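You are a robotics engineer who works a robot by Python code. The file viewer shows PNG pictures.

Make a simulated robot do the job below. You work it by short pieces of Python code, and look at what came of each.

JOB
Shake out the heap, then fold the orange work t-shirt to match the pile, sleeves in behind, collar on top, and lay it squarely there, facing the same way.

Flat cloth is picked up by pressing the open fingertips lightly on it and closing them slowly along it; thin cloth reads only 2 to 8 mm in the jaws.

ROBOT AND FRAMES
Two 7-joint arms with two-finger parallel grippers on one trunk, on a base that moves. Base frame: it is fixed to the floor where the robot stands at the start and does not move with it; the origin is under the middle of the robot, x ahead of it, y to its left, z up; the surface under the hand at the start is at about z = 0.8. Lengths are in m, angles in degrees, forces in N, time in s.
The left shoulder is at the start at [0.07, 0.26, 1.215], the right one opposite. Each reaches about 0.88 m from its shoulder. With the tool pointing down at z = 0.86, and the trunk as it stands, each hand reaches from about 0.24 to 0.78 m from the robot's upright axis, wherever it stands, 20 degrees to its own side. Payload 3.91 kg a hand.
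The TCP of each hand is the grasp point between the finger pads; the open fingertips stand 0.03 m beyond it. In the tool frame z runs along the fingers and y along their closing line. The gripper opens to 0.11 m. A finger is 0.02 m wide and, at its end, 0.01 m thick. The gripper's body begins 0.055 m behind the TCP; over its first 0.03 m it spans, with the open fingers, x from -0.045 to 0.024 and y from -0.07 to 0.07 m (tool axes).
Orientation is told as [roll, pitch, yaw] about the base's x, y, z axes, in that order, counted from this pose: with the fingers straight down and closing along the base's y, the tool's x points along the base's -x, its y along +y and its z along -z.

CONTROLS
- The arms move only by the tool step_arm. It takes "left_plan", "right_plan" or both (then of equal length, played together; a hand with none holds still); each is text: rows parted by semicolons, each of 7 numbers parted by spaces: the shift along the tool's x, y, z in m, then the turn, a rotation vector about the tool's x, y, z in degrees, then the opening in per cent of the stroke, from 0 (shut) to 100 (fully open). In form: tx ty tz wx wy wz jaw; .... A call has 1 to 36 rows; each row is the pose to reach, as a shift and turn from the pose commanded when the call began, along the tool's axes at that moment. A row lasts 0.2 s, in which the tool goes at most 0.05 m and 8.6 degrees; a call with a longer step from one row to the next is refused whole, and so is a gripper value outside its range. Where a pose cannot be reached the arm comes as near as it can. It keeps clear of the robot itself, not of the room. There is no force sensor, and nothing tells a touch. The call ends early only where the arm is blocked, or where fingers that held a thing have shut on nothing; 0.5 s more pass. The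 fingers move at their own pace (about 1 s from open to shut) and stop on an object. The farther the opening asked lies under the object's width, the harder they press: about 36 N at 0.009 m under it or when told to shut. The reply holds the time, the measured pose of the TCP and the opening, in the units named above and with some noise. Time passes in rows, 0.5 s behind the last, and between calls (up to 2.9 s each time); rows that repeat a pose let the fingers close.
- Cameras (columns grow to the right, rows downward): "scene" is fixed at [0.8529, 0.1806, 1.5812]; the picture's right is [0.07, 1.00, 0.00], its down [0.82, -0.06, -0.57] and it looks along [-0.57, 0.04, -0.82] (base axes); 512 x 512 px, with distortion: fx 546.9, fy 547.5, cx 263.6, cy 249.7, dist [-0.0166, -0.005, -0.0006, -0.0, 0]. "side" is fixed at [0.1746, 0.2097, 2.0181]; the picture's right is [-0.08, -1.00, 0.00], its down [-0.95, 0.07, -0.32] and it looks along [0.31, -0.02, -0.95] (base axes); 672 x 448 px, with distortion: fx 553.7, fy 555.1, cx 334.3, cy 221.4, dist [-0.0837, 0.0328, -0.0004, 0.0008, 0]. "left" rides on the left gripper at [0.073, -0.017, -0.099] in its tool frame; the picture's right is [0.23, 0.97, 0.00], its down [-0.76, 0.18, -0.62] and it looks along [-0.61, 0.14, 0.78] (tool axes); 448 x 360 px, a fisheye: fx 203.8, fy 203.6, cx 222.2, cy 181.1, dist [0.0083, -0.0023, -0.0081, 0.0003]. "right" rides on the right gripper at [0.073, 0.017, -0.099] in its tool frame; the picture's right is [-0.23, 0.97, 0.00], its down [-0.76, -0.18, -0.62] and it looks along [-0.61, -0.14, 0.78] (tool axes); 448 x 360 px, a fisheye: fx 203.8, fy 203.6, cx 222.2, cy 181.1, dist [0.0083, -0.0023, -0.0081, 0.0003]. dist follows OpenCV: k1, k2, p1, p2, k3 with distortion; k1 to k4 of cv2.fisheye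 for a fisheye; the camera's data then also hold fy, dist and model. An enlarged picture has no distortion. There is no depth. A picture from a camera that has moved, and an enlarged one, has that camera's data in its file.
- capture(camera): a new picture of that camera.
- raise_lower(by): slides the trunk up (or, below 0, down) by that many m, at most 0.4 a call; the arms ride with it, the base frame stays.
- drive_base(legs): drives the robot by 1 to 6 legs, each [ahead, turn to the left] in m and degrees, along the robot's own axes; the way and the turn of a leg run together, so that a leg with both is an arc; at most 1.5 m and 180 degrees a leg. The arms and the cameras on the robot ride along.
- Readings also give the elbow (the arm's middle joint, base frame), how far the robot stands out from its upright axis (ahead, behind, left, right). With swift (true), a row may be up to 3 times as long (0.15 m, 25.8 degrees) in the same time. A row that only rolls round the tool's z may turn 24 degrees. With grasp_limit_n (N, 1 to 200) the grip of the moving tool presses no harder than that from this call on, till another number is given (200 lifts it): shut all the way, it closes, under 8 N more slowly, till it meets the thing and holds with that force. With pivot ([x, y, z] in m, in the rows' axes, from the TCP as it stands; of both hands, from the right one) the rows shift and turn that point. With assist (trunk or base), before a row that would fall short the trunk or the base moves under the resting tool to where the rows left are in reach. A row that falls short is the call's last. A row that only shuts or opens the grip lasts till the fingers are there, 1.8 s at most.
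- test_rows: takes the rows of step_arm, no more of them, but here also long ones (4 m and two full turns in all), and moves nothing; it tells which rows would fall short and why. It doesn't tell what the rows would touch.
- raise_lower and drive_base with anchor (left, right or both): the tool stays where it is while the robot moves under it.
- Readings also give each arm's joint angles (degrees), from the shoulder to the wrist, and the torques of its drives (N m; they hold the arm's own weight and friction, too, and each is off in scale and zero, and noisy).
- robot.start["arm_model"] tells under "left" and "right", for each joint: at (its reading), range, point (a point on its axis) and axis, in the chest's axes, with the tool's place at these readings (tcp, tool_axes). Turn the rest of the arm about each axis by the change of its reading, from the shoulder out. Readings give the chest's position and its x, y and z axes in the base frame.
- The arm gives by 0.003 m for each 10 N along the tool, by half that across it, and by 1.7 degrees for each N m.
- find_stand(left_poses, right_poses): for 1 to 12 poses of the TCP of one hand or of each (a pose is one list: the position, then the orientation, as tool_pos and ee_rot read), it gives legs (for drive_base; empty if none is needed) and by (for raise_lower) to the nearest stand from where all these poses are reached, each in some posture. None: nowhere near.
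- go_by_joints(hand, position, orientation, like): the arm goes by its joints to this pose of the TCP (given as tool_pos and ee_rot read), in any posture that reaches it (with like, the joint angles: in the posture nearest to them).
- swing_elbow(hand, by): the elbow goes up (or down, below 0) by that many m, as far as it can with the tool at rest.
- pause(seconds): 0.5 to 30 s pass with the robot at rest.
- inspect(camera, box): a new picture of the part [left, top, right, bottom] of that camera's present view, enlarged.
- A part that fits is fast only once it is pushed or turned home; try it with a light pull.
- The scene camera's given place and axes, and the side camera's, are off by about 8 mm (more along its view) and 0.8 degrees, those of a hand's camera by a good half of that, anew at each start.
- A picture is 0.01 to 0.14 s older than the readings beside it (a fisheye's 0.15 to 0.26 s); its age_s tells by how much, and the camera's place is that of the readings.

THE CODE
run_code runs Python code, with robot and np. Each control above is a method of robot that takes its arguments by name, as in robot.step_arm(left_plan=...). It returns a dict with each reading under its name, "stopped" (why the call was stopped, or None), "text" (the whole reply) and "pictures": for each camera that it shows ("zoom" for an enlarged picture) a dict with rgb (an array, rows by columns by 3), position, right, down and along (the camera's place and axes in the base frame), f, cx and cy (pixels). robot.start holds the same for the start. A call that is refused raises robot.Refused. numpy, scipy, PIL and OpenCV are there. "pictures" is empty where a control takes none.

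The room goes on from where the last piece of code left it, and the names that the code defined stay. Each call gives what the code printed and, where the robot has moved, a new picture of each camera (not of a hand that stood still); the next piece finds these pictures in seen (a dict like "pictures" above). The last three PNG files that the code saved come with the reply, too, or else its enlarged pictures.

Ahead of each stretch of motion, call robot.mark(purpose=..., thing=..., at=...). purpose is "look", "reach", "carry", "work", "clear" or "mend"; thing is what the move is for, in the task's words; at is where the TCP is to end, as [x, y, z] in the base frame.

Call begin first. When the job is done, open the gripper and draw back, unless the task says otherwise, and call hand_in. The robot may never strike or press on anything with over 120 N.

Request:
begin()

```text
The code runs in /workdir/runs/start0.
t: 0.0
left_tool_pos: [0.4526, 0.4411, 1.1097]
left_ee_rot: [0.0, 0.2, 0.0]
left_width: 0.1099
left_joint angles: [-29.9, 133.4, 26.9, 110.9, -65.4, 30.0, 139.1]
left_joint torques: [13.44, 10.95, 8.32, -3.41, 0.19, 0.18, -0.04]
left_elbow: [0.229, 0.525, 1.436]
right_tool_pos: [0.4568, -0.0151, 1.1126]
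right_ee_rot: [0.0, 0.0, 0.0]
right_width: 0.1099
right_joint angles: [141.8, -5.5, -132.2, 105.3, -31.7, 39.1, -158.3]
right_joint torques: [19.18, 6.74, 4.04, -1.66, -0.06, 0.18, 0.19]
right_elbow: [0.318, -0.201, 1.497]
trunk travel left (down, up): [-0.725, 0.215]
robot x, y, heading: [0.0032, 0.001, -0.2]
stands out: [0.51, 0.28, 0.61, 0.32]
chest position: [0.0002, 0.0002, 1.2153]
chest axes: [[1.0, 0.0, -0.0002], [0.0, 1.0, -0.0002], [0.0002, 0.0002, 1.0]]
at 0 s; pictures: scene, right, left, side
```

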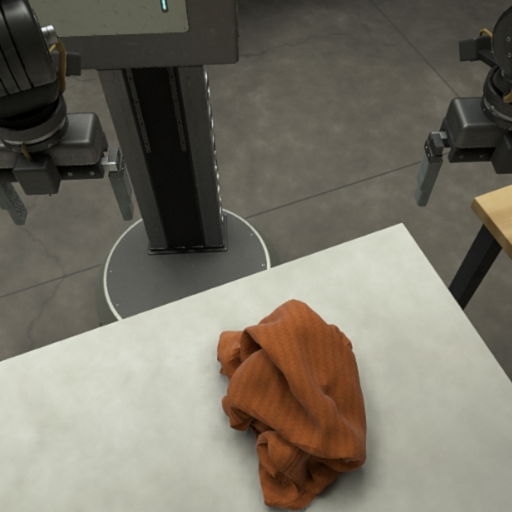

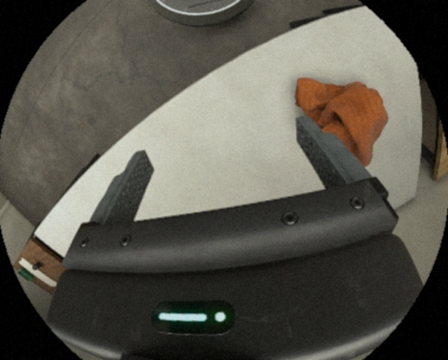

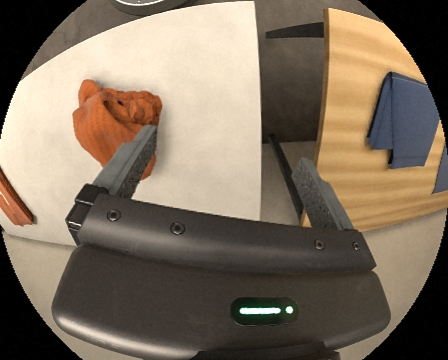

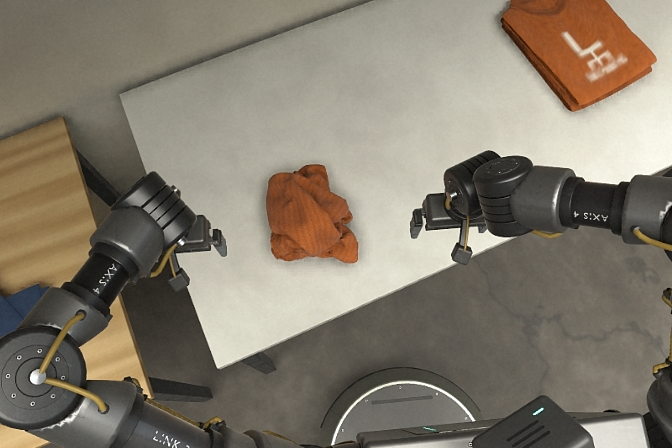

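```python
import numpy as np, cv2, json
from PIL import Image
S=robot.start
print(S.keys())
for k,v in S['pictures'].items():
    print(k,{a:(b if a!='rgb' else b.shape) for a,b in v.items()})
print(S['arm_model'])
r=robot.inspect(camera='side',box=[480,0,672,130]); print(r.keys()); 
Image.fromarray(r['pictures']['zoom']['rgb']).save('pile.png')
print({a:(b if a!='rgb' else b.shape) for a,b in r['pictures']['zoom'].items()})
zpile=r['pictures']['zoom']
r=robot.inspect(camera='side',box=[240,145,390,285]);Image.fromarray(r['pictures']['zoom']['rgb']).save('heap1.png'); zheap1=r['pictures']['zoom']
r=robot.inspect(camera='scene',box=[180,280,412,512]);Image.fromarray(r['pictures']['zoom']['rgb']).save('heap2.png'); zheap2=r['pictures']['zoom']
```

```text
dict_keys(['stopped', 'text', 't', 'left_tool_pos', 'left_ee_rot', 'left_width', 'left_joint angles', 'left_joint torques', 'left_elbow', 'right_tool_pos', 'right_ee_rot', 'right_width', 'right_joint angles', 'right_joint torques', 'right_elbow', 'trunk travel left (down, up)', 'robot x, y, heading', 'stands out', 'chest position', 'chest axes', 'pictures', 'arm_model'])
scene {'position': array([0.8529, 0.1806, 1.5812]), 'right': array([0.0702, 0.9975, 0.    ]), 'down': array([ 0.8206, -0.0578, -0.5685]), 'along': array([-0.5671,  0.0399, -0.8227]), 'f': 546.9, 'cx': 263.6, 'cy': 249.7, 'fy': 547.5, 'dist': array([-0.0166, -0.005 , -0.0006, -0.    ,  0.    ]), 'model': 'radial', 'age_s': 0.053, 'rgb': (512, 512, 3)}
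right {'position': array([0.3831, 0.0018, 1.211 ]), 'right': array([ 2.267e-01,  9.740e-01, -3.000e-04]), 'down': array([ 0.7621, -0.1772,  0.6227]), 'along': array([ 0.6064, -0.1414, -0.7825]), 'f': 203.8, 'cx': 222.2, 'cy': 181.1, 'fy': 203.6, 'dist': array([ 0.0083, -0.0023, -0.0081,  0.0003]), 'model': 'fisheye', 'age_s': 0.221, 'rgb': (360, 448, 3)}
left {'position': array([0.3799, 0.4247, 1.2081]), 'right': array([-0.2283,  0.9736,  0.001 ]), 'down': array([0.7636, 0.1784, 0.6206]), 'along': array([ 0.6041,  0.1425, -0.7841]), 'f': 203.8, 'cx': 222.2, 'cy': 181.1, 'fy': 203.6, 'dist': array([ 0.0083, -0.0023, -0.0081,  0.0003]), 'model': 'fisheye', 'age_s': 0.171, 'rgb': (360, 448, 3)}
side {'position': array([0.1746, 0.2097, 2.0181]), 'right': array([-0.0783, -0.9969,  0.    ]), 'down': array([-0.946 ,  0.0743, -0.3156]), 'along': array([ 0.3146, -0.0247, -0.9489]), 'f': 553.7, 'cx': 334.3, 'cy': 221.4, 'fy': 555.1, 'dist': array([-0.0837,  0.0328, -0.0004,  0.0008,  0.    ]), 'model': 'radial', 'age_s': 0.062, 'rgb': (448, 672, 3)}
{'left': {'at': [-29.93, 133.42, 26.89, 110.94, -65.4, 30.04, 139.06], 'range': [[-66.0, 170.0], [-23.0, 147.0], [-147.0, 147.0], [2.0, 144.0], [-84.0, 84.0], [-115.0, 115.0], [-172.0, 172.0]], 'point': [[0.0698, 0.1876, 0.0001], [0.0698, 0.2599, 0.0001], [0.1087, 0.3424, 0.0678], [0.2286, 0.5251, 0.2206], [0.4235, 0.4151, 0.152], [0.4527, 0.4406, 0.0848], [0.4525, 0.4406, 0.0298]], 'axis': [[0.0, -1.0, -0.0002], [0.8667, 0.0001, -0.4988], [-0.3428, -0.7263, -0.5958], [0.0688, 0.6131, -0.787], [-0.6549, -0.5673, -0.4992], [-0.6556, 0.7551, 0.002], [0.0026, -0.0004, 1.0]], 'slides': [False, False, False, False, False, False, False], 'tcp': [0.4522, 0.4407, -0.1052], 'tool_axes': [[-1.0, -0.0003, 0.0026], [-0.0003, 1.0, 0.0004], [-0.0026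, 0.0004, -1.0]]}, 'right': {'at': [141.8, -5.46, -132.25, 105.31, -31.66, 39.05, -158.34], 'range': [[-66.0, 170.0], [-23.0, 147.0], [-147.0, 147.0], [2.0, 144.0], [-84.0, 84.0], [-115.0, 115.0], [-172.0, 172.0]], 'point': [[0.0698, -0.188, 0.0001], [0.0698, -0.2604, 0.0], [0.1397, -0.2496, 0.0889], [0.3177, -0.2016, 0.2815], [0.4109, -0.0336, 0.1477], [0.4563, -0.0155, 0.0875], [0.4564, -0.0155, 0.0325]], 'axis': [[0.0, -1.0, -0.0002], [0.786, 0.0001, -0.6182], [0.6154, 0.095, 0.7824], [-0.6214, 0.6692, 0.4075], [0.7216, 0.2863, 0.6303], [-0.3687, 0.9296, -0.0001], [0.0004, 0.0001, -1.0]], 'slides': [False, False, False, False, False, False, False], 'tcp': [0.4564, -0.0155, -0.1025], 'tool_axes': [[-1.0, 0.0004, -0.0004], [0.0004, 1.0, 0.0001], [0.0004, 0.0001, -1.0]]}}
dict_keys(['stopped', 'text', '3.27 times; it has an f, cx and cy of its own', 'pictures'])
{'position': array([0.1746, 0.2097, 2.0181]), 'right': array([-0.0783, -0.9969,  0.    ]), 'down': array([-0.946 ,  0.0743, -0.3156]), 'along': array([ 0.3146, -0.0247, -0.9489]), 'f': 1809.4, 'cx': -475.6, 'cy': 747.8, 'age_s': 0.062, 'rgb': (448, 672, 3)}
at 0 s; pictures: pile.png, heap1.png, heap2.png
```

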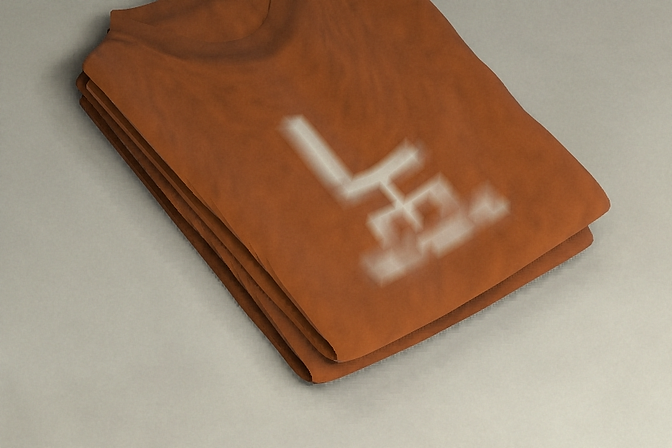

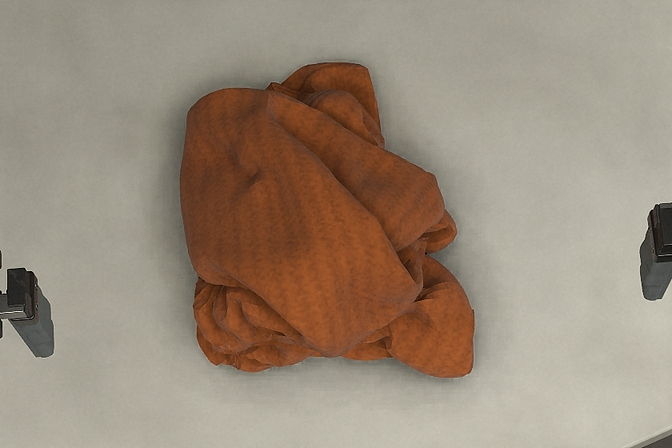

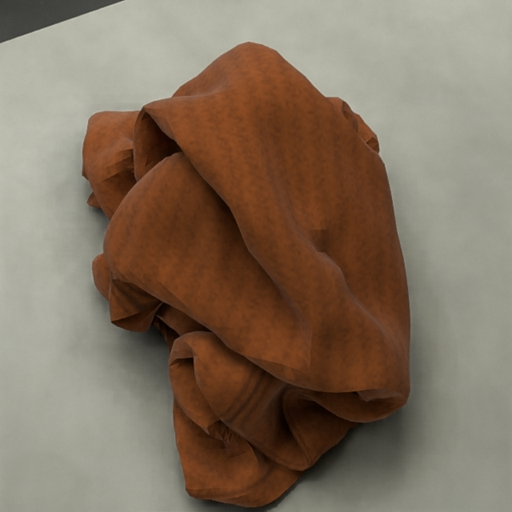

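```python
from scipy.spatial.transform import Rotation as Rot
def camR(c): return np.array([c['right'],c['down'],c['along']],float)
def Kmat(c): return np.array([[c['f'],0,c['cx']],[0,c.get('fy',c['f']),c['cy']],[0,0,1.]])
def proj(c,P):
    P=np.atleast_2d(np.array(P,float)); X=(P-c['position'])@camR(c).T
    m=c.get('model')
    if m=='fisheye':
        r=np.hypot(X[:,0],X[:,1]); th=np.arctan2(r,X[:,2]); k=c['dist']
        td=th*(1+k[0]*th**2+k[1]*th**4+k[2]*th**6+k[3]*th**8)
        s=td/np.maximum(r,1e-9); x=X[:,0]*s; y=X[:,1]*s
    else:
        x=X[:,0]/X[:,2]; y=X[:,1]/X[:,2]
        if m=='radial':
            k1,k2,p1,p2,k3=c['dist']; r2=x*x+y*y; f=1+k1*r2+k2*r2**2+k3*r2**3
            x,y=x*f+2*p1*x*y+p2*(r2+2*x*x), y*f+p1*(r2+2*y*y)+2*p2*x*y
    return np.stack([c['f']*x+c['cx'],c.get('fy',c['f'])*y+c['cy']],1)
def ray(c,uv):
    uv=np.array(uv,float).reshape(-1,1,2); m=c.get('model')
    if m=='fisheye':
        x=(uv[:,0,0]-c['cx'])/c['f']; y=(uv[:,0,1]-c['cy'])/c['fy']; td=np.hypot(x,y); th=td.copy(); k=c['dist']
        for i in range(20): th=td/(1+k[0]*th**2+k[1]*th**4+k[2]*th**6+k[3]*th**8)
        s=np.sin(th)/np.maximum(td,1e-9); d=np.stack([x*s,y*s,np.cos(th)],1)
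    else:
        n=cv2.undistortPoints(uv,Kmat(c),np.array(c['dist'],float) if m=='radial' else None)[:,0]
        d=np.c_[n,np.ones(len(n))]
    d=d@camR(c); return d/np.linalg.norm(d,axis=1,keepdims=True)
def onz(c,uv,z=0.8):
    d=ray(c,uv); t=(z-c['position'][2])/d[:,2]; return c['position']+d*t[:,None]
def tri(*obs):
    A=np.zeros((3,3)); b=np.zeros(3); L=[]
    for c,uv in obs:
        d=ray(c,uv)[0]; M=np.eye(3)-np.outer(d,d); A+=M; b+=M@c['position']; L.append((M,c['position']))
    p=np.linalg.solve(A,b); return p,[float(np.linalg.norm(M@(p-o))) for M,o in L]
np.set_printoptions(precision=4,suppress=True)
P0=S['pictures']
sd=P0['side']; sc=P0['scene']
print('near-left corner',tri((sd,(218,369)),(sc,(402,223))))
print('side corners',onz(sd,[(218,369),(120,94),(375,0),(672,167),(520,238),(330,320)]))
print('scene',onz(sc,[(402,223),(0,360),(511,378)]))
print('left',onz(P0['left'],[(254,1),(260,220)]))
print('pile',onz(zpile,[(83,68),(338,361),(610,205),(430,0),(112,12)],0.83))
print('pile bottom',onz(zpile,[(80,103),(315,384),(593,240)],0.805))
print('heap',onz(sd,[(312,215)],0.85), onz(sc,[(300,400)],0.85))
```

```text
near-left corner (array([0.268 , 0.4641, 0.7928]), [0.009193003520134364, 0.009193003520134458])
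side corners [[ 0.2655  0.4534  0.8   ]
 [ 0.9624  0.6974  0.8   ]
 [ 1.1991  0.0187  0.8   ]
 [ 0.6536 -0.6628  0.8   ]
 [ 0.5044 -0.2474  0.8   ]
 [ 0.3524  0.2052  0.8   ]]
scene [[ 0.2738  0.4709  0.8   ]
 [ 0.4908 -0.1985  0.8   ]
 [ 0.5738  0.5724  0.8   ]]
left [[0.2778 0.4601 0.8   ]
 [0.8173 0.6478 0.8   ]]
pile [[ 1.0987 -0.306   0.83  ]
 [ 0.8238 -0.4492  0.83  ]
 [ 0.9415 -0.6875  0.83  ]
 [ 1.1419 -0.595   0.83  ]
 [ 1.1503 -0.3386  0.83  ]]
pile bottom [[ 1.0849 -0.3085  0.805 ]
 [ 0.8193 -0.4414  0.805 ]
 [ 0.9273 -0.6847  0.805 ]]
heap [[0.5807 0.2277 0.85  ]] [[0.6014 0.2482 0.85  ]]
at 0 s; pictures: none, as the robot has not moved
```

```python
TA=np.radians(18.7); O=np.array([0.272,0.465]); EU=np.array([np.cos(TA),np.sin(TA)]); EV=np.array([-np.sin(TA),np.cos(TA)])
def T2B(u,v,z=0.8):
    p=O+u*EU+v*EV; return np.array([p[0],p[1],z])
def B2T(P):
    P=np.array(P,float); d=P[...,:2]-O; return np.stack([d@EU,d@EV,P[...,2]],-1)
def top(c,u0=-0.15,u1=0.9,v0=-1.5,v1=0.15,z=0.8,res=0.0015,grid=0.1,name=None):
    us=np.arange(u1,u0,-res); vs=np.arange(v1,v0,-res); V,U=np.meshgrid(vs,us)
    P=np.stack([O[0]+U*EU[0]+V*EV[0],O[1]+U*EU[1]+V*EV[1],np.full(U.shape,z)],-1).reshape(-1,3)
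    uv=proj(c,P).astype(np.float32); X=(P-c['position'])@camR(c).T
    bad=(X[:,2]<0.02)|((np.hypot(X[:,0],X[:,1])/np.abs(X[:,2])>1.1)&(c.get('model')=='radial'))
    uv[bad]=-10
    im=cv2.remap(c['rgb'],uv[:,0].reshape(U.shape),uv[:,1].reshape(U.shape),cv2.INTER_CUBIC)
    if grid:
        ov=im.copy()
        for u in np.arange(np.ceil(u0/grid)*grid,u1,grid):
            y=int(round((u1-u)/res)); cv2.line(ov,(0,y),(im.shape[1],y),(0,255,255),1)
        for v in np.arange(np.ceil(v0/grid)*grid,v1,grid):
            x=int(round((v1-v)/res)); cv2.line(ov,(x,0),(x,im.shape[0]),(0,255,255),1)
        im=cv2.addWeighted(im,0.75,ov,0.25,0)
        for u in np.arange(np.ceil(u0/grid)*grid,u1,grid):
            y=int(round((u1-u)/res)); cv2.putText(im,'%.2f'%u,(2,y-2),0,0.4,(0,0,255),1)
        for v in np.arange(np.ceil(v0/grid)*grid,v1,grid):
            x=int(round((v1-v)/res)); cv2.putText(im,'%.2f'%v,(x+2,12),0,0.4,(0,0,255),1)
    if name: Image.fromarray(im).save(name)
    return im
top(sd,name='t1.png',v0=-1.7,v1=0.5); top(sc,name='t2.png'); top(P0['right'],name='t3.png',v0=-1.9,res=0.002)
```

```text
at 0 s; pictures: t1.png, t2.png, t3.png
```

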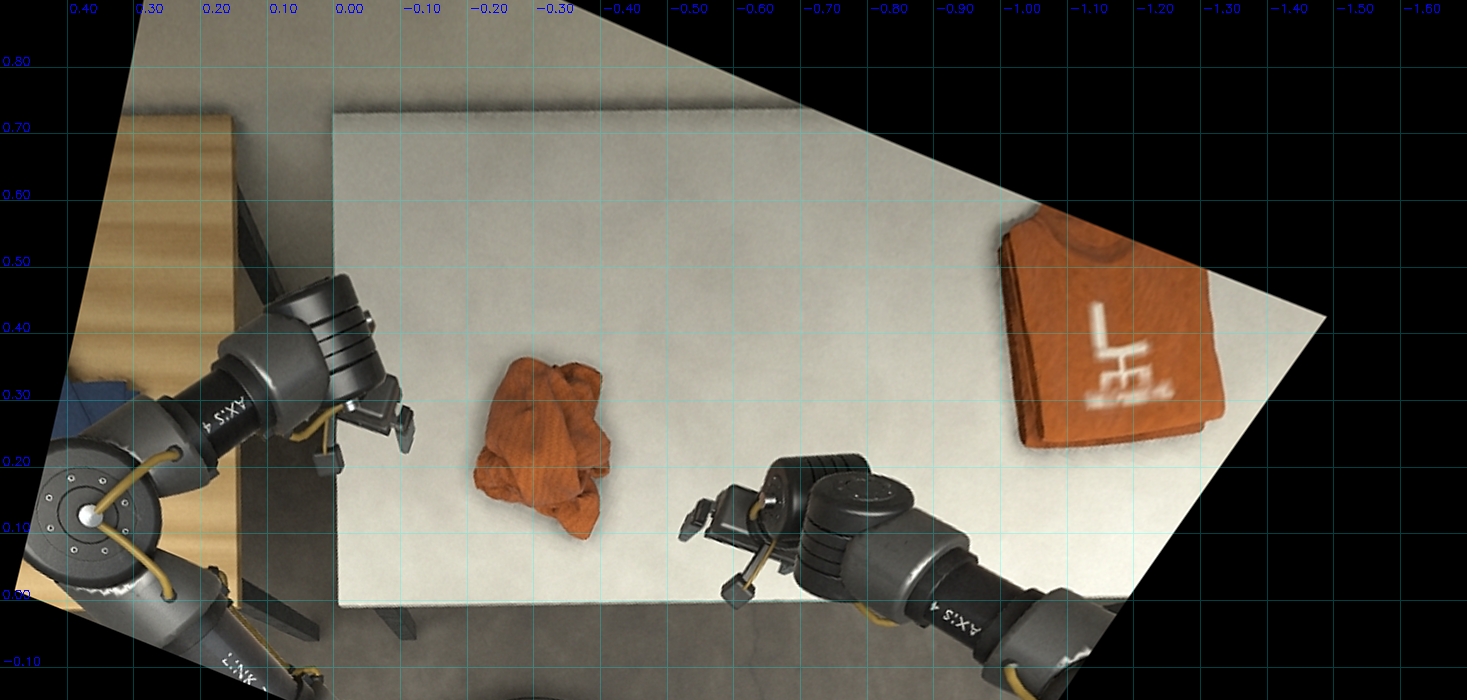

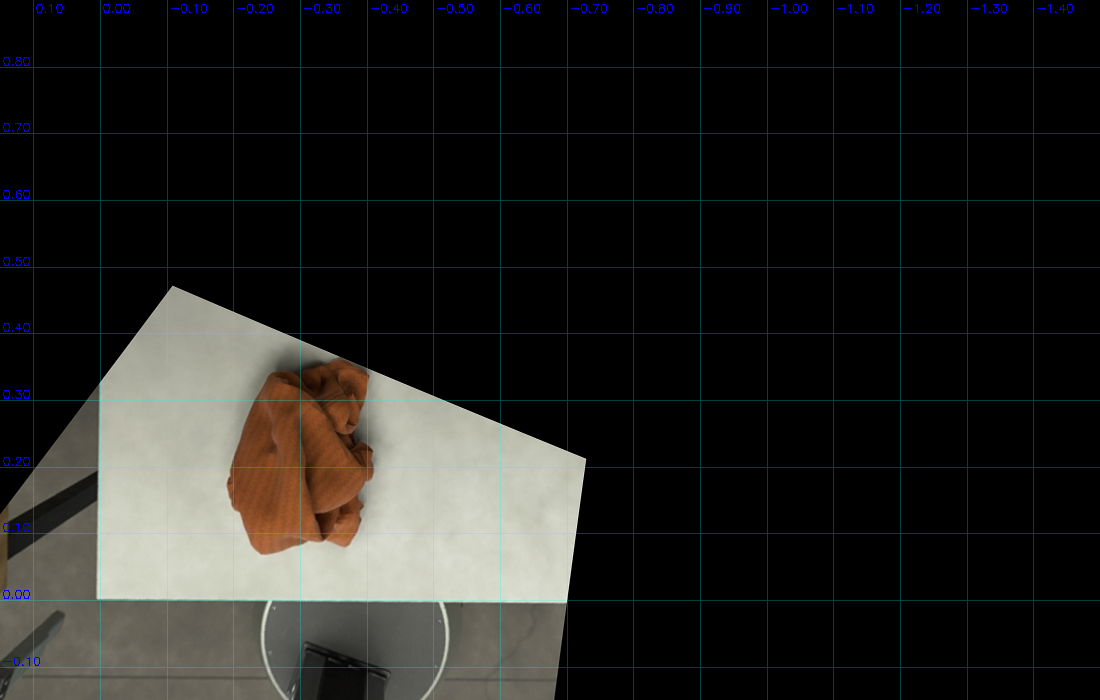

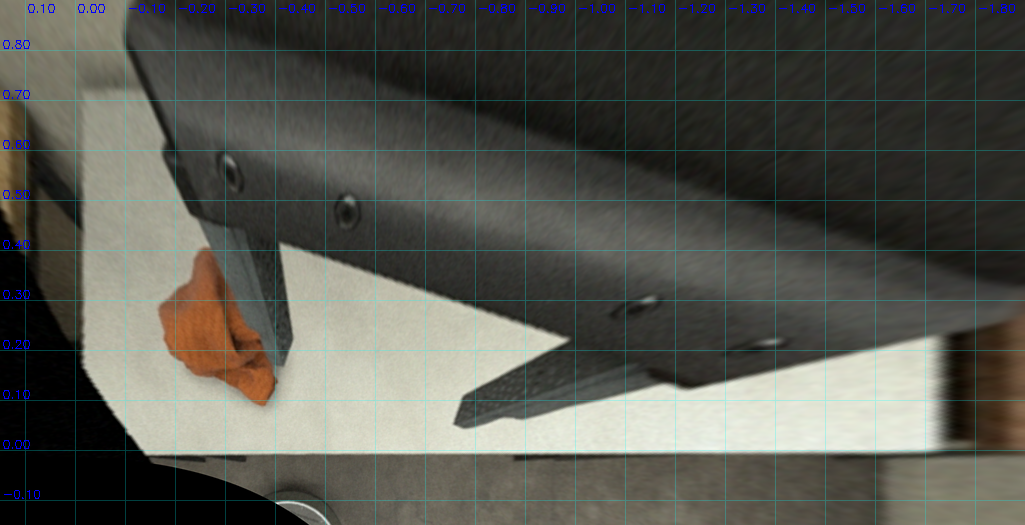

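```python
import time
def zoom(cam,box,name,gain=1.0,up=1):
    r=robot.inspect(camera=cam,box=[int(b) for b in box]); z=r['pictures']['zoom']
    im=np.clip(z['rgb'].astype(float)*gain,0,255).astype(np.uint8)
    if up!=1: im=cv2.resize(im,None,fx=up,fy=up,interpolation=cv2.INTER_CUBIC)
    Image.fromarray(im).save(name); return z
z1=zoom('scene',[235,400,347,512],'a.png',1.6,1.5)
z2=zoom('scene',[205,300,325,440],'b.png',1.6,1.5)
z3=zoom('left',[65,70,175,185],'c.png',1.2,2)
```

```text
at 0 s; pictures: a.png, b.png, c.png
```

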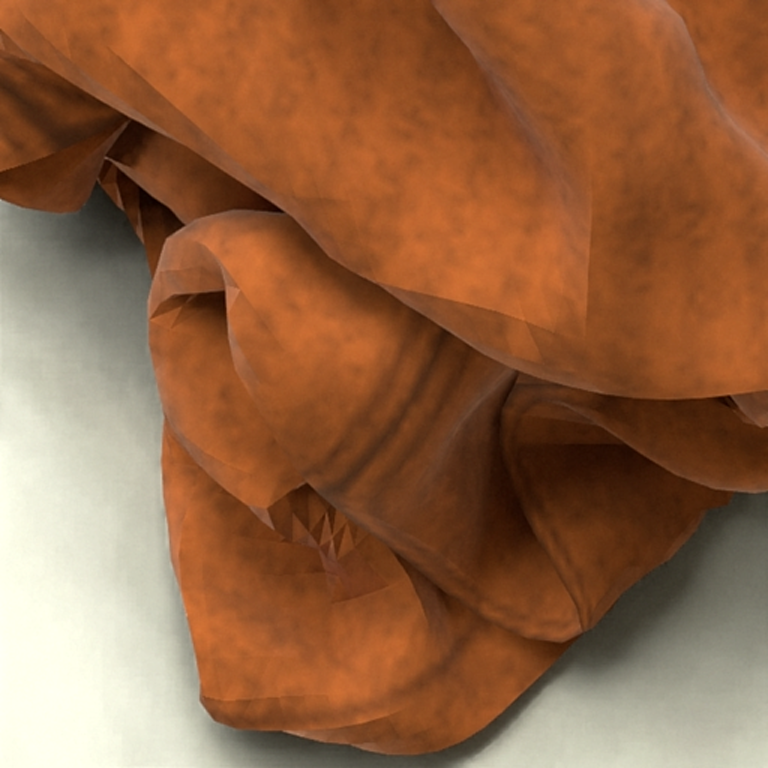

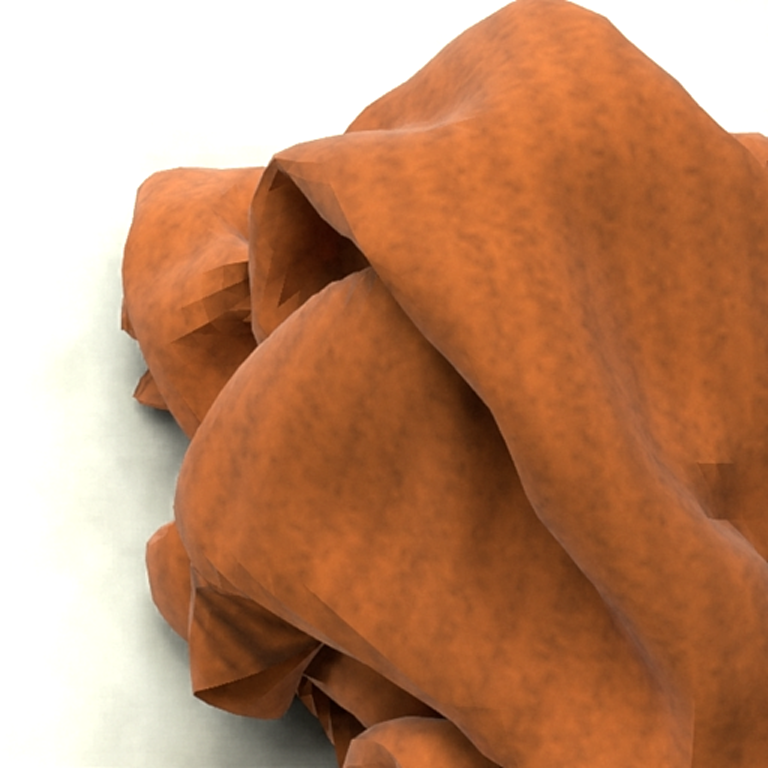

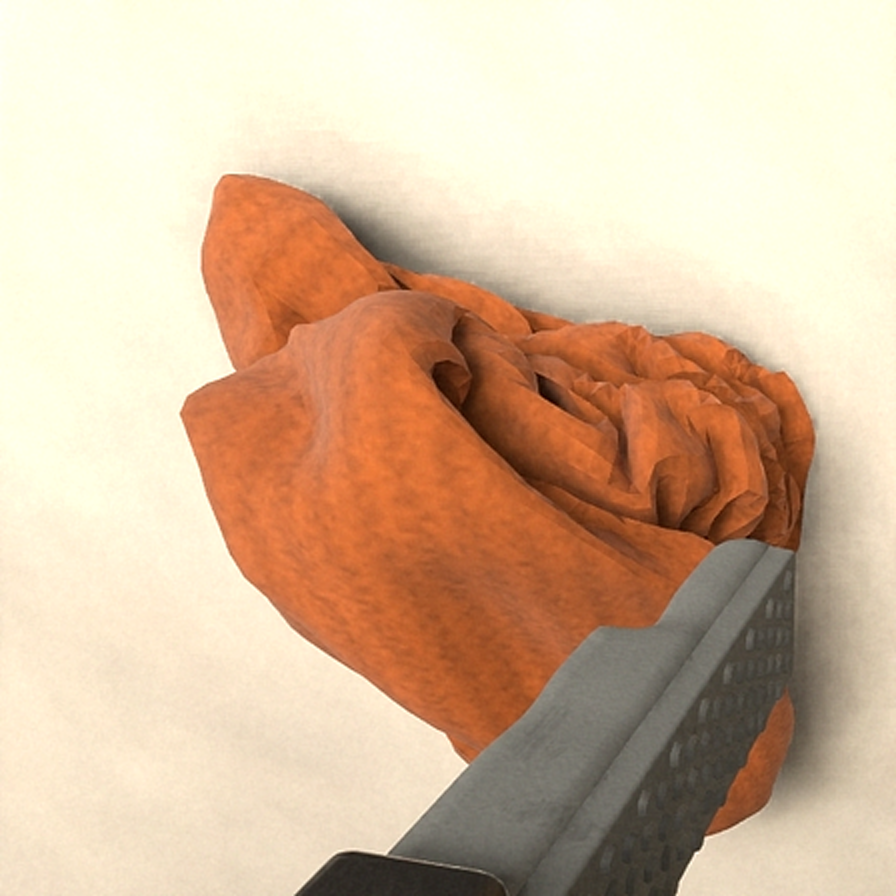

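```python
z4=zoom('side',[270,150,370,217],'a.png',1.6,1.5)
z5=zoom('side',[490,0,590,67],'b.png',1.6,1.5)
z6=zoom('right',[290,70,400,170],'c.png',1.5,2)
```

```text
at 0 s; pictures: a.png, b.png, c.png
```

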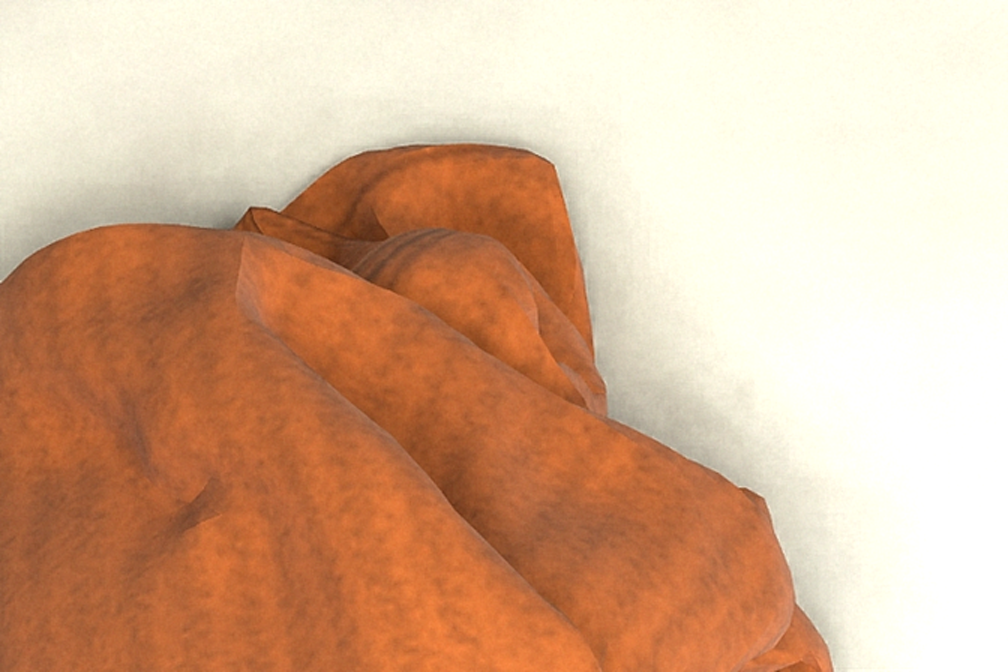

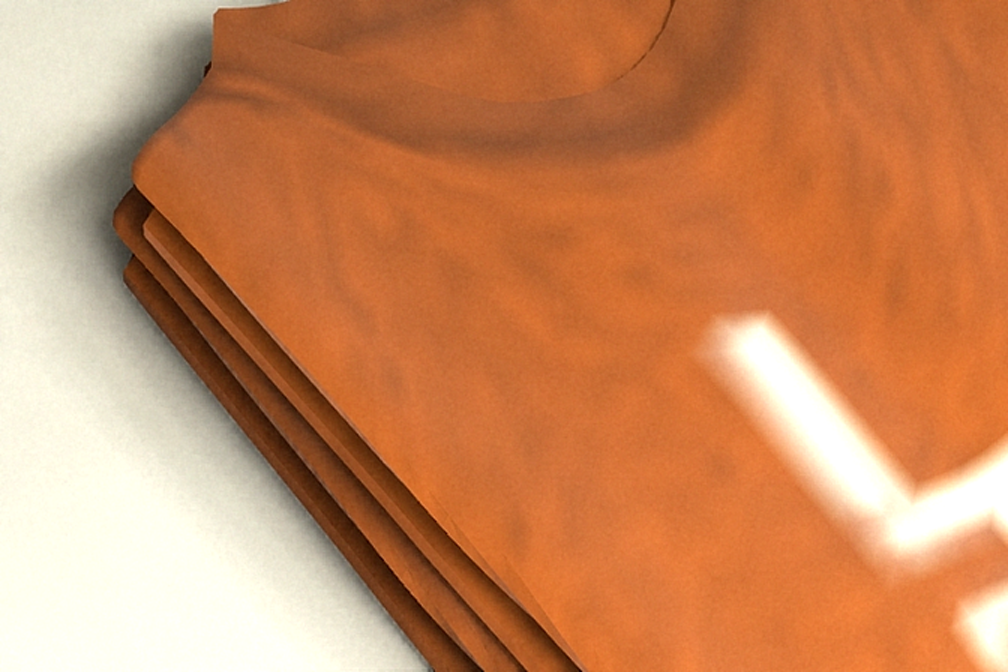

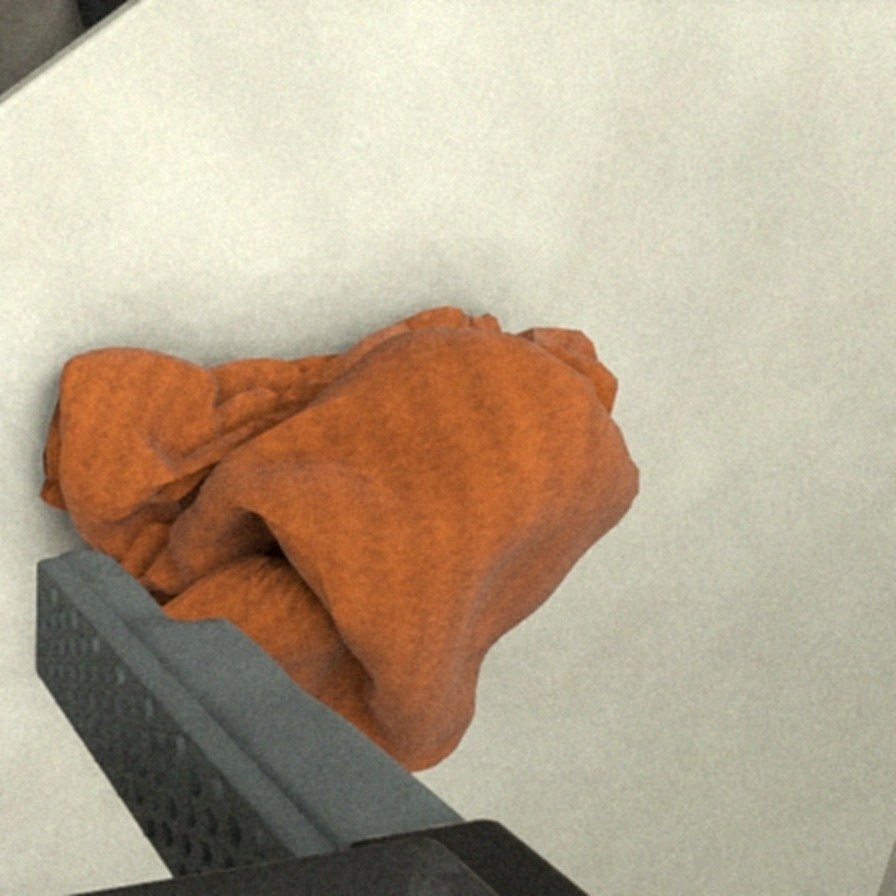

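```python
def onx(c,uv,x):
    d=ray(c,uv); t=(x-c['position'][0])/d[:,0]; return c['position']+d*t[:,None]
for x in (0.08,0.12,0.16): print(x,onx(sc,[(237,62),(100,68),(227,250),(148,252),(207,68)],x))
for z in (0.1,0.2,0.3): print(z,onz(sc,[(270,262),(105,285),(227,250),(148,252)],z), onz(sd,[(405,381),(480,425),(333,435)],z))
# features on the far side
print('tip',tri((z1,(580/1.5,635/1.5)),(z4,(250/1.5,208/1.5))))
print('corner',tri((z1,(203/1.5,700/1.5)),(z4,(553/1.5,163/1.5))))
print('band',tri((z1,(340/1.5,450/1.5)),(z4,(420/1.5,235/1.5))))
print('top crease',tri((zheap2,(320,228)),(z4,(215/1.5,480/1.5))), tri((zheap2,(308,368)),(z4,(245/1.5,240/1.5))))
R0=np.diag([-1.,1,-1])
def rpy2R(a): return Rot.from_euler('xyz',a,degrees=True).as_matrix()@R0
def R2rpy(R): return Rot.from_matrix(R@R0).as_euler('xyz',degrees=True)
AM=S['arm_model']
def fk(h,q,allp=False):
    m=AM[h]; R=np.eye(3); t=np.zeros(3); pts=[]; axs=[]
    for i in range(7):
        a=np.array(m['axis'][i]); a=a/np.linalg.norm(a); p=np.array(m['point'][i])
        pts.append(R@p+t); axs.append(R@a)
        Ri=Rot.from_rotvec(a*np.radians(q[i]-m['at'][i])).as_matrix()
        t=R@(p-Ri@p)+t; R=R@Ri
    P=R@np.array(m['tcp'])+t; RR=R@np.array(m['tool_axes']).T
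    return (P,RR,np.array(pts),np.array(axs)) if allp else (P,RR)
print(fk('left',S['left_joint angles']))
print(B2T([0,0,0]),B2T(sc['position']),B2T(sd['position']))
```

```text
0.08 [[ 0.08    0.1907  1.0121]
 [ 0.08   -0.035   1.0127]
 [ 0.08    0.1442  0.4679]
 [ 0.08   -0.0483  0.4788]
 [ 0.08    0.1402  1.003 ]]
0.12 [[ 0.12    0.1902  1.0416]
 [ 0.12   -0.0238  1.0421]
 [ 0.12    0.1461  0.5255]
 [ 0.12   -0.0365  0.5358]
 [ 0.12    0.1423  1.0329]]
0.16 [[ 0.16    0.1897  1.071 ]
 [ 0.16   -0.0126  1.0715]
 [ 0.16    0.148   0.5831]
 [ 0.16   -0.0246  0.5929]
 [ 0.16    0.1444  1.0628]]
0.1 [[-0.1184  0.2697  0.1   ]
 [-0.0682 -0.2564  0.1   ]
 [-0.1754  0.1322  0.1   ]
 [-0.1856 -0.127   0.1   ]] [[ 0.2304 -0.0326  0.1   ]
 [ 0.0684 -0.264   0.1   ]
 [ 0.0783  0.2218  0.1   ]]
0.2 [[-0.0528  0.2637  0.2   ]
 [-0.006  -0.2269  0.2   ]
 [-0.1059  0.1355  0.2   ]
 [-0.1155 -0.1062  0.2   ]] [[ 0.2275 -0.0199  0.2   ]
 [ 0.074  -0.2393  0.2   ]
 [ 0.0833  0.2211  0.2   ]]
0.3 [[ 0.0128  0.2577  0.3   ]
 [ 0.0562 -0.1974  0.3   ]
 [-0.0365  0.1387  0.3   ]
 [-0.0453 -0.0855  0.3   ]] [[ 0.2246 -0.0073  0.3   ]
 [ 0.0795 -0.2146  0.3   ]
 [ 0.0884  0.2205  0.3   ]]
tip (array([0.7124, 0.2639, 0.8021]), [0.0013555123546302715, 0.0013555123546302081])
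corner (array([0.7188, 0.1905, 0.8009]), [0.0007011096086388684, 0.0007011096086388648])
band (array([0.6843, 0.2209, 0.8427]), [0.0013021184704046225, 0.0013021184704046663])
top crease (array([0.6029, 0.2731, 0.9096]), [0.004230281038578128, 0.0042302810385782385]) (array([0.6725, 0.2626, 0.8751]), [0.0016465315790342976, 0.001646531579034221])
(array([ 0.4525,  0.4409, -0.1049]), array([[-1.    , -0.0016, -0.001 ],
       [-0.0016,  1.    ,  0.0004],
       [ 0.001 ,  0.0004, -1.    ]]))
[-0.4067 -0.3532  0.    ] [ 0.4591 -0.4556  1.5812] [-0.1741 -0.2106  2.0181]
at 0 s; pictures: none, as the robot has not moved
```

```python
def simlegs(pose,legs):
    x,y,h=pose
    for d,t in legs:
        a=np.radians(t); hh=np.radians(h)
        c=d if abs(a)<1e-6 else d*np.sin(a/2)/(a/2)
        x+=c*np.cos(hh+a/2); y+=c*np.sin(hh+a/2); h+=t
    return np.array([x,y,h])
legs=[[0.10,-24],[0.09,42.7]]
e=simlegs([0,0,0],legs); print(e,B2T([e[0],e[1],0]))
ST={'last':S}; CMD={}
def sync(r):
    ST['last']=r
    for h in ('left','right'):
        CMD[h]=[np.array(r[h+'_tool_pos'],float),rpy2R(r[h+'_ee_rot']),CMD[h][2] if h in CMD else 100.]
def show(r):
    print('t',r['t'],'stopped',r['stopped'])
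    for h in ('left','right'):
        if h+'_tool_pos' in r:
            e=np.array(r[h+'_ee_rot'],float); 
            print(h,'T',B2T(r[h+'_tool_pos']),'rpy(T)',(e-[0,0,np.degrees(TA)]).round(1),'w',r[h+'_width'],'q',r[h+'_joint angles'],'tq',r[h+'_joint torques'],'elb',B2T(r[h+'_elbow']).round(2))
    b=r['robot x, y, heading']; print('base T',B2T([b[0],b[1],0])[:2],round(b[2]-np.degrees(TA),1),'chest z',r['chest position'][2])
sync(S)
robot.mark(purpose='reach',thing='heap (orange work t-shirt)',at=[0.684,0.221,0.84])
r=robot.drive_base(legs=legs); sync(r); show(r); print(r['text'])
```

```text
[ 0.1849 -0.0247 18.7   ] [-0.2395 -0.4359  0.    ]
t 4.0 stopped None
left T [0.2112 0.0067 1.109 ] rpy(T) [0.  0.2 0.2] w 0.1099 q [-30.0, 133.4, 26.9, 111.0, -65.3, 30.0, 139.1] tq [13.18, 10.73, 8.02, -3.57, 0.16, 0.2, -0.06] elb [-0.01  0.09  1.44]
right T [ 0.2166 -0.4493  1.1123] rpy(T) [-0.1  0.   0.2] w 0.1099 q [141.8, -5.4, -132.2, 105.4, -31.7, 39.0, -158.3] tq [19.61, 6.28, 4.1, -2.22, -0.02, 0.17, 0.18] elb [ 0.08 -0.64  1.5 ]
base T [-0.2437 -0.4341] 0.1 chest z 1.2153
t: 4.0
left_tool_pos: [0.4699, 0.5391, 1.109]
left_ee_rot: [0.0, 0.2, 18.9]
left_width: 0.1099
left_joint angles: [-30.0, 133.4, 26.9, 111.0, -65.3, 30.0, 139.1]
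left_joint torques: [13.18, 10.73, 8.02, -3.57, 0.16, 0.2, -0.06]
left_elbow: [0.231, 0.546, 1.436]
right_tool_pos: [0.6212, 0.1089, 1.1123]
right_ee_rot: [-0.1, 0.0, 18.9]
right_width: 0.1099
right_joint angles: [141.8, -5.4, -132.2, 105.4, -31.7, 39.0, -158.3]
right_joint torques: [19.61, 6.28, 4.1, -2.22, -0.02, 0.17, 0.18]
right_elbow: [0.551, -0.113, 1.497]
trunk travel left (down, up): [-0.725, 0.215]
robot x, y, heading: [0.1803, -0.0243, 18.8]
stands out: [0.51, 0.28, 0.61, 0.32]
chest position: [0.1845, -0.024, 1.2153]
chest axes: [[0.9462, 0.3236, -0.0003], [-0.3236, 0.9462, -0.0007], [0.0, 0.0008, 1.0]]
at 4 s; pictures: scene, right, left, side
```

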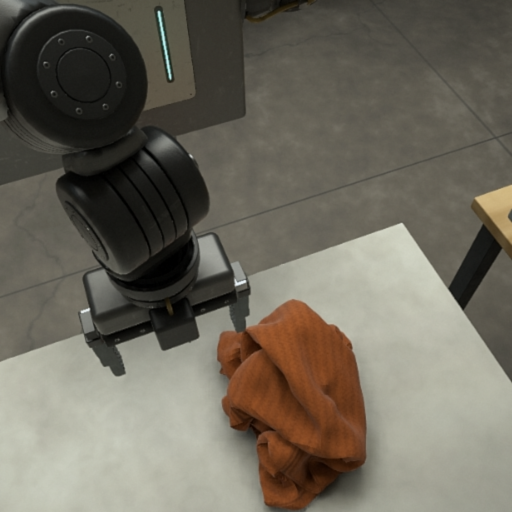

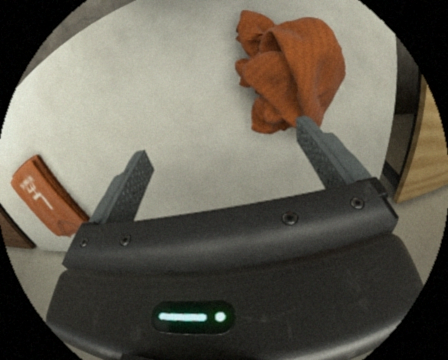

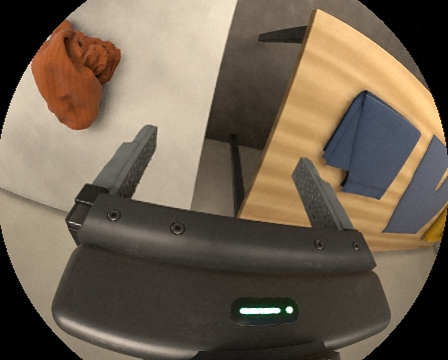

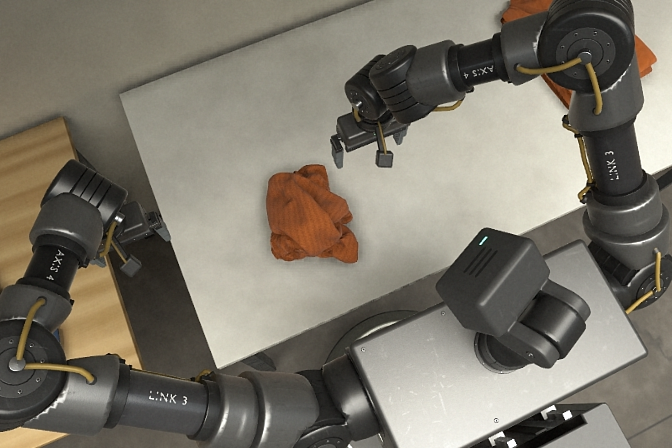

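```python
RT=Rot.from_euler('z',TA).as_matrix()
def TR(roll=0,pitch=0,yaw=0):  # orientation in the table frame -> base
    return RT@rpy2R([roll,pitch,yaw])
def TP(p): return T2B(*p)
from scipy.spatial.transform import Slerp
from scipy.interpolate import PchipInterpolator
def plan(h,way,start=None):
    """way: list of (row index, posT or None, R(base) or None, jaw or None); smooth through the knots"""
    p,R,j=start or CMD[h]; ts=[0]; ps=[B2T(p)]; Rs=[R]; js=[j]
    for t,pp,RR,jj in way:
        ts.append(t); ps.append(np.array(pp,float) if pp is not None else ps[-1]); Rs.append(RR if RR is not None else Rs[-1]); js.append(jj if jj is not None else js[-1])
    T=np.arange(1,ts[-1]+1)
    P=PchipInterpolator(ts,np.array(ps))(T) if len(ts)>2 else np.array([ps[0]+(ps[1]-ps[0])*t/ts[-1] for t in T])
    RR=Slerp(ts,Rot.from_matrix(np.array(Rs)))(T).as_matrix(); J=np.interp(T,ts,js)
    return [[TP(a),b,float(c)] for a,b,c in zip(P,RR,J)]
def rowtext(h,poses):
    p,R,j=CMD[h]; out=[]
    for P,RR,J in poses:
        t=R.T@(P-p); w=Rot.from_matrix(R.T@RR).as_rotvec(degrees=True)
        out.append('%.5f %.5f %.5f %.3f %.3f %.3f %.2f'%(*t,*w,J))
    return '; '.join(out)
def steps(h,poses):
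    a=[CMD[h]]+poses
    return max(np.linalg.norm(x[0]-y[0]) for x,y in zip(a,a[1:])), max(np.degrees(Rot.from_matrix(x[1].T@y[1]).magnitude()) for x,y in zip(a,a[1:]))
def args(L,Rr):
    kw={}
    if L and Rr:
        n=max(len(L),len(Rr)); L=L+[L[-1]]*(n-len(L)); Rr=Rr+[Rr[-1]]*(n-len(Rr))
    if L: kw['left_plan']=rowtext('left',L)
    if Rr: kw['right_plan']=rowtext('right',Rr)
    return kw
def test(L=None,R=None):
    for h,p in (('left',L),('right',R)):
        if p: print(h,len(p),'max step %.3f m %.1f deg'%steps(h,p))
    r=robot.test_rows(**args(L,R)); print(r['text']); return r
def go(L=None,R=None,quiet=False,**kw):
    r=robot.step_arm(**args(L,R),**kw); ST['last']=r
    for h,p in (('left',L),('right',R)):
        if p:
            m=np.array(r[h+'_tool_pos']); err=np.linalg.norm(m-p[-1][0])
            if r['stopped']: CMD[h]=[m,rpy2R(r[h+'_ee_rot']),p[-1][2]]
            else: CMD[h]=[p[-1][0].copy(),p[-1][1].copy(),p[-1][2]]
            if not quiet: print(h,'meas-cmd (T)',RT.T@(m-p[-1][0]))
    if not quiet: show(r)
    if r['stopped']: print(r['text'])
    return r
z7=zoom('right',[228,55,318,145],'a.png',1.7,2)
print(proj(seen['right'],[[0.6843,0.2209,0.8427],[0.7124,0.2639,0.8021]]))
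z8=zoom('right',[5,145,105,245],'b.png',1.5,2)
```

```text
[[275.8502 124.1755]
 [287.0295 131.2356]]
at 4 s; pictures: a.png, b.png
```

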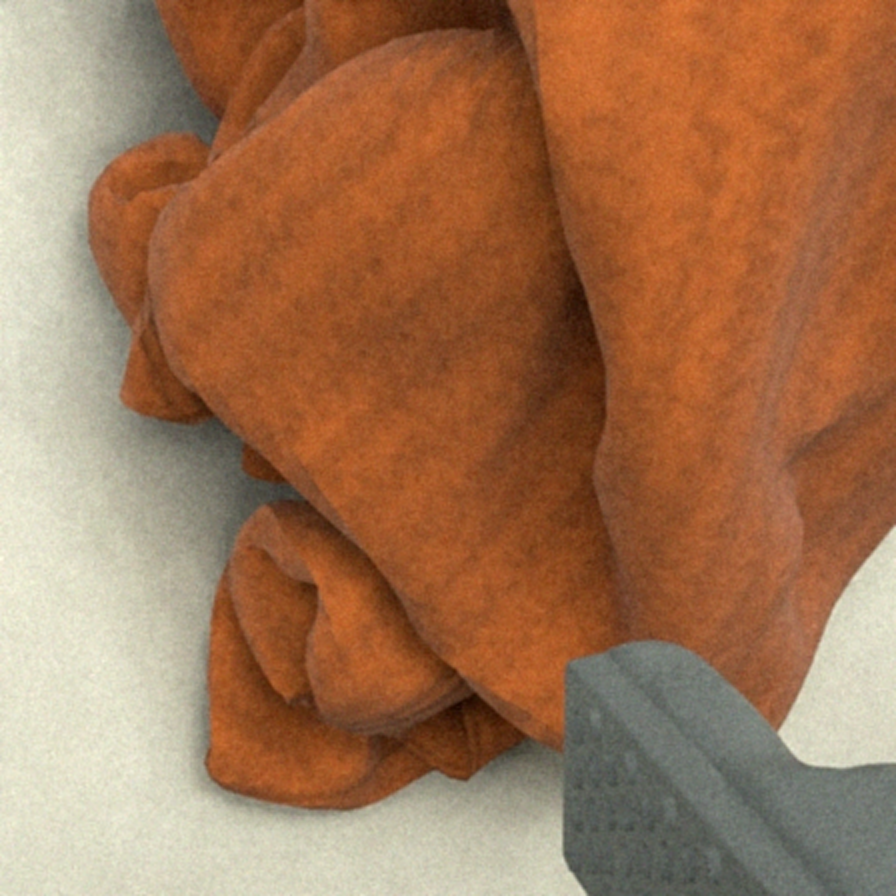

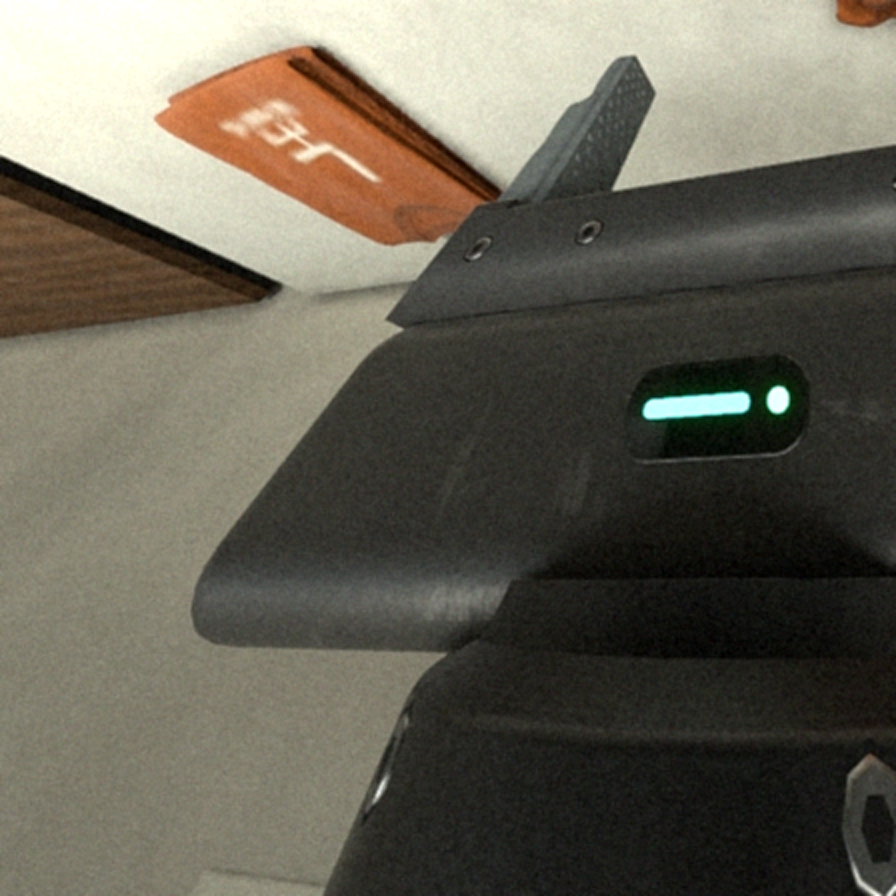

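```python
g=(0.318,-0.368,0.842)
Rg=TR(0,0,-35)
p=plan('right',[(5,(0.305,-0.378,0.95),Rg,60),(9,g,Rg,60)])
lift=plan('right',[(5,(0.28,-0.39,1.05),TR(0,-25,-20),0),(16,(0.2,-0.42,1.50),TR(0,-90,0),0),(20,(0.18,-0.42,1.66),TR(0,-95,0),0)],start=p[-1])
test(R=p+lift)
```

```text
right 29 max step 0.047 m 7.0 deg
right hand would fall short: row 22, 23, 24, 25, 26, 27, 28, 29 (row 22: the arm would meet the robot's body; short by 0.021 m and 3.0 degrees; the last pose is in reach with the trunk moved by -0.05 m; with assist the robot looks for a place from which the rows are in reach)
at 4 s; pictures: scene, side
```

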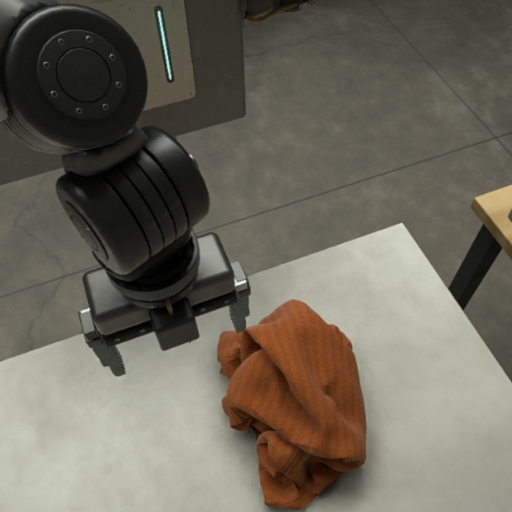

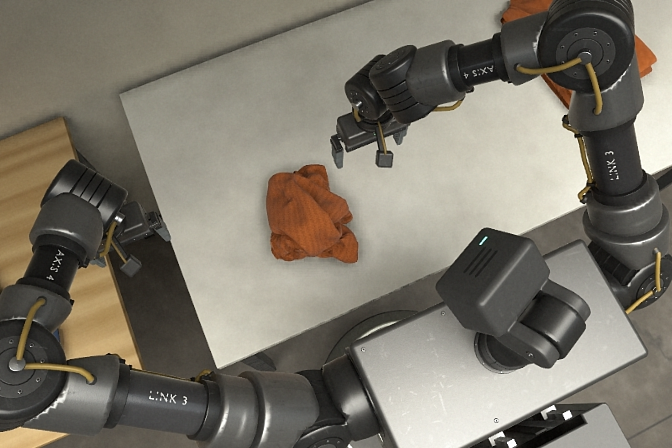

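```python
def testq(L=None,R=None):
    r=robot.test_rows(**args(L,R)); return r['text'].split('\nat ')[0]
for yaw in (20,45,70):
  for u in (0.2,0.25):
    lift=plan('right',[(5,(0.29,-0.39,1.05),TR(0,-20,-15),0),(16,(u,-0.46,1.48),TR(0,-70,yaw),0),(21,(u,-0.48,1.66),TR(0,-90,yaw),0)],start=p[-1])
    print(yaw,u,steps('right',p+lift),testq(R=p+lift))
```

```text
20 0.2 (np.float64(0.04726264780338156), np.float64(7.040027509820803)) right hand would fall short: row 25, 26, 27, 28, 29, 30 (row 25: joint 1, 7 at its end (1 is at the shoulder); short by 0.038 m and 5.0 degrees; another posture of the arm reaches the last pose; with assist the robot looks for a place from which the rows are in reach)
20 0.25 (np.float64(0.04726264780338156), np.float64(7.040027509820803)) right hand would fall short: row 24, 25, 26, 27, 28, 29, 30 (row 24: joint 1, 7 at its end (1 is at the shoulder); short by 0.025 m and 4.0 degrees; another posture of the arm reaches the last pose; with assist the robot looks for a place from which the rows are in reach)
45 0.2 (np.float64(0.04726264780338156), np.float64(7.040027509820803)) right hand would fall short: row 22, 23, 24, 25, 26, 27, 28, 29, 30 (row 22: joint 1, 7 at its end (1 is at the shoulder); short by 0.018 m and 4.0 degrees; another posture of the arm reaches the last pose; with assist the robot looks for a place from which the rows are in reach)
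45 0.25 (np.float64(0.04726264780338156), np.float64(7.040027509820803)) right hand would fall short: row 22, 23, 24, 25, 26, 27, 28, 29, 30 (row 22: joint 1, 7 at its end (1 is at the shoulder); short by 0.029 m and 6.0 degrees; another posture of the arm reaches the last pose; with assist the robot looks for a place from which the rows are in reach)
70 0.2 (np.float64(0.04726264780338156), np.float64(8.740307955070106)) right hand would fall short: row 20, 21, 22, 23, 24, 25, 26, 27, 28, 29, 30 (row 20: joint 1, 3, 7 at its end (1 is at the shoulder); short by 0.012 m and 3.0 degrees; another posture of the arm reaches the last pose; with assist the robot looks for a place from which the rows are in reach)
70 0.25 (np.float64(0.04726264780338156), np.float64(8.740307955070106)) right hand would fall short: row 20, 21, 22, 23, 24, 25, 26, 27, 28, 29, 30 (row 20: joint 3, 7 at its end (1 is at the shoulder); short by 0.02 m and 5.0 degrees; another posture of the arm reaches the last pose; with assist the robot looks for a place from which the rows are in reach)
at 4 s; pictures: scene, side
```

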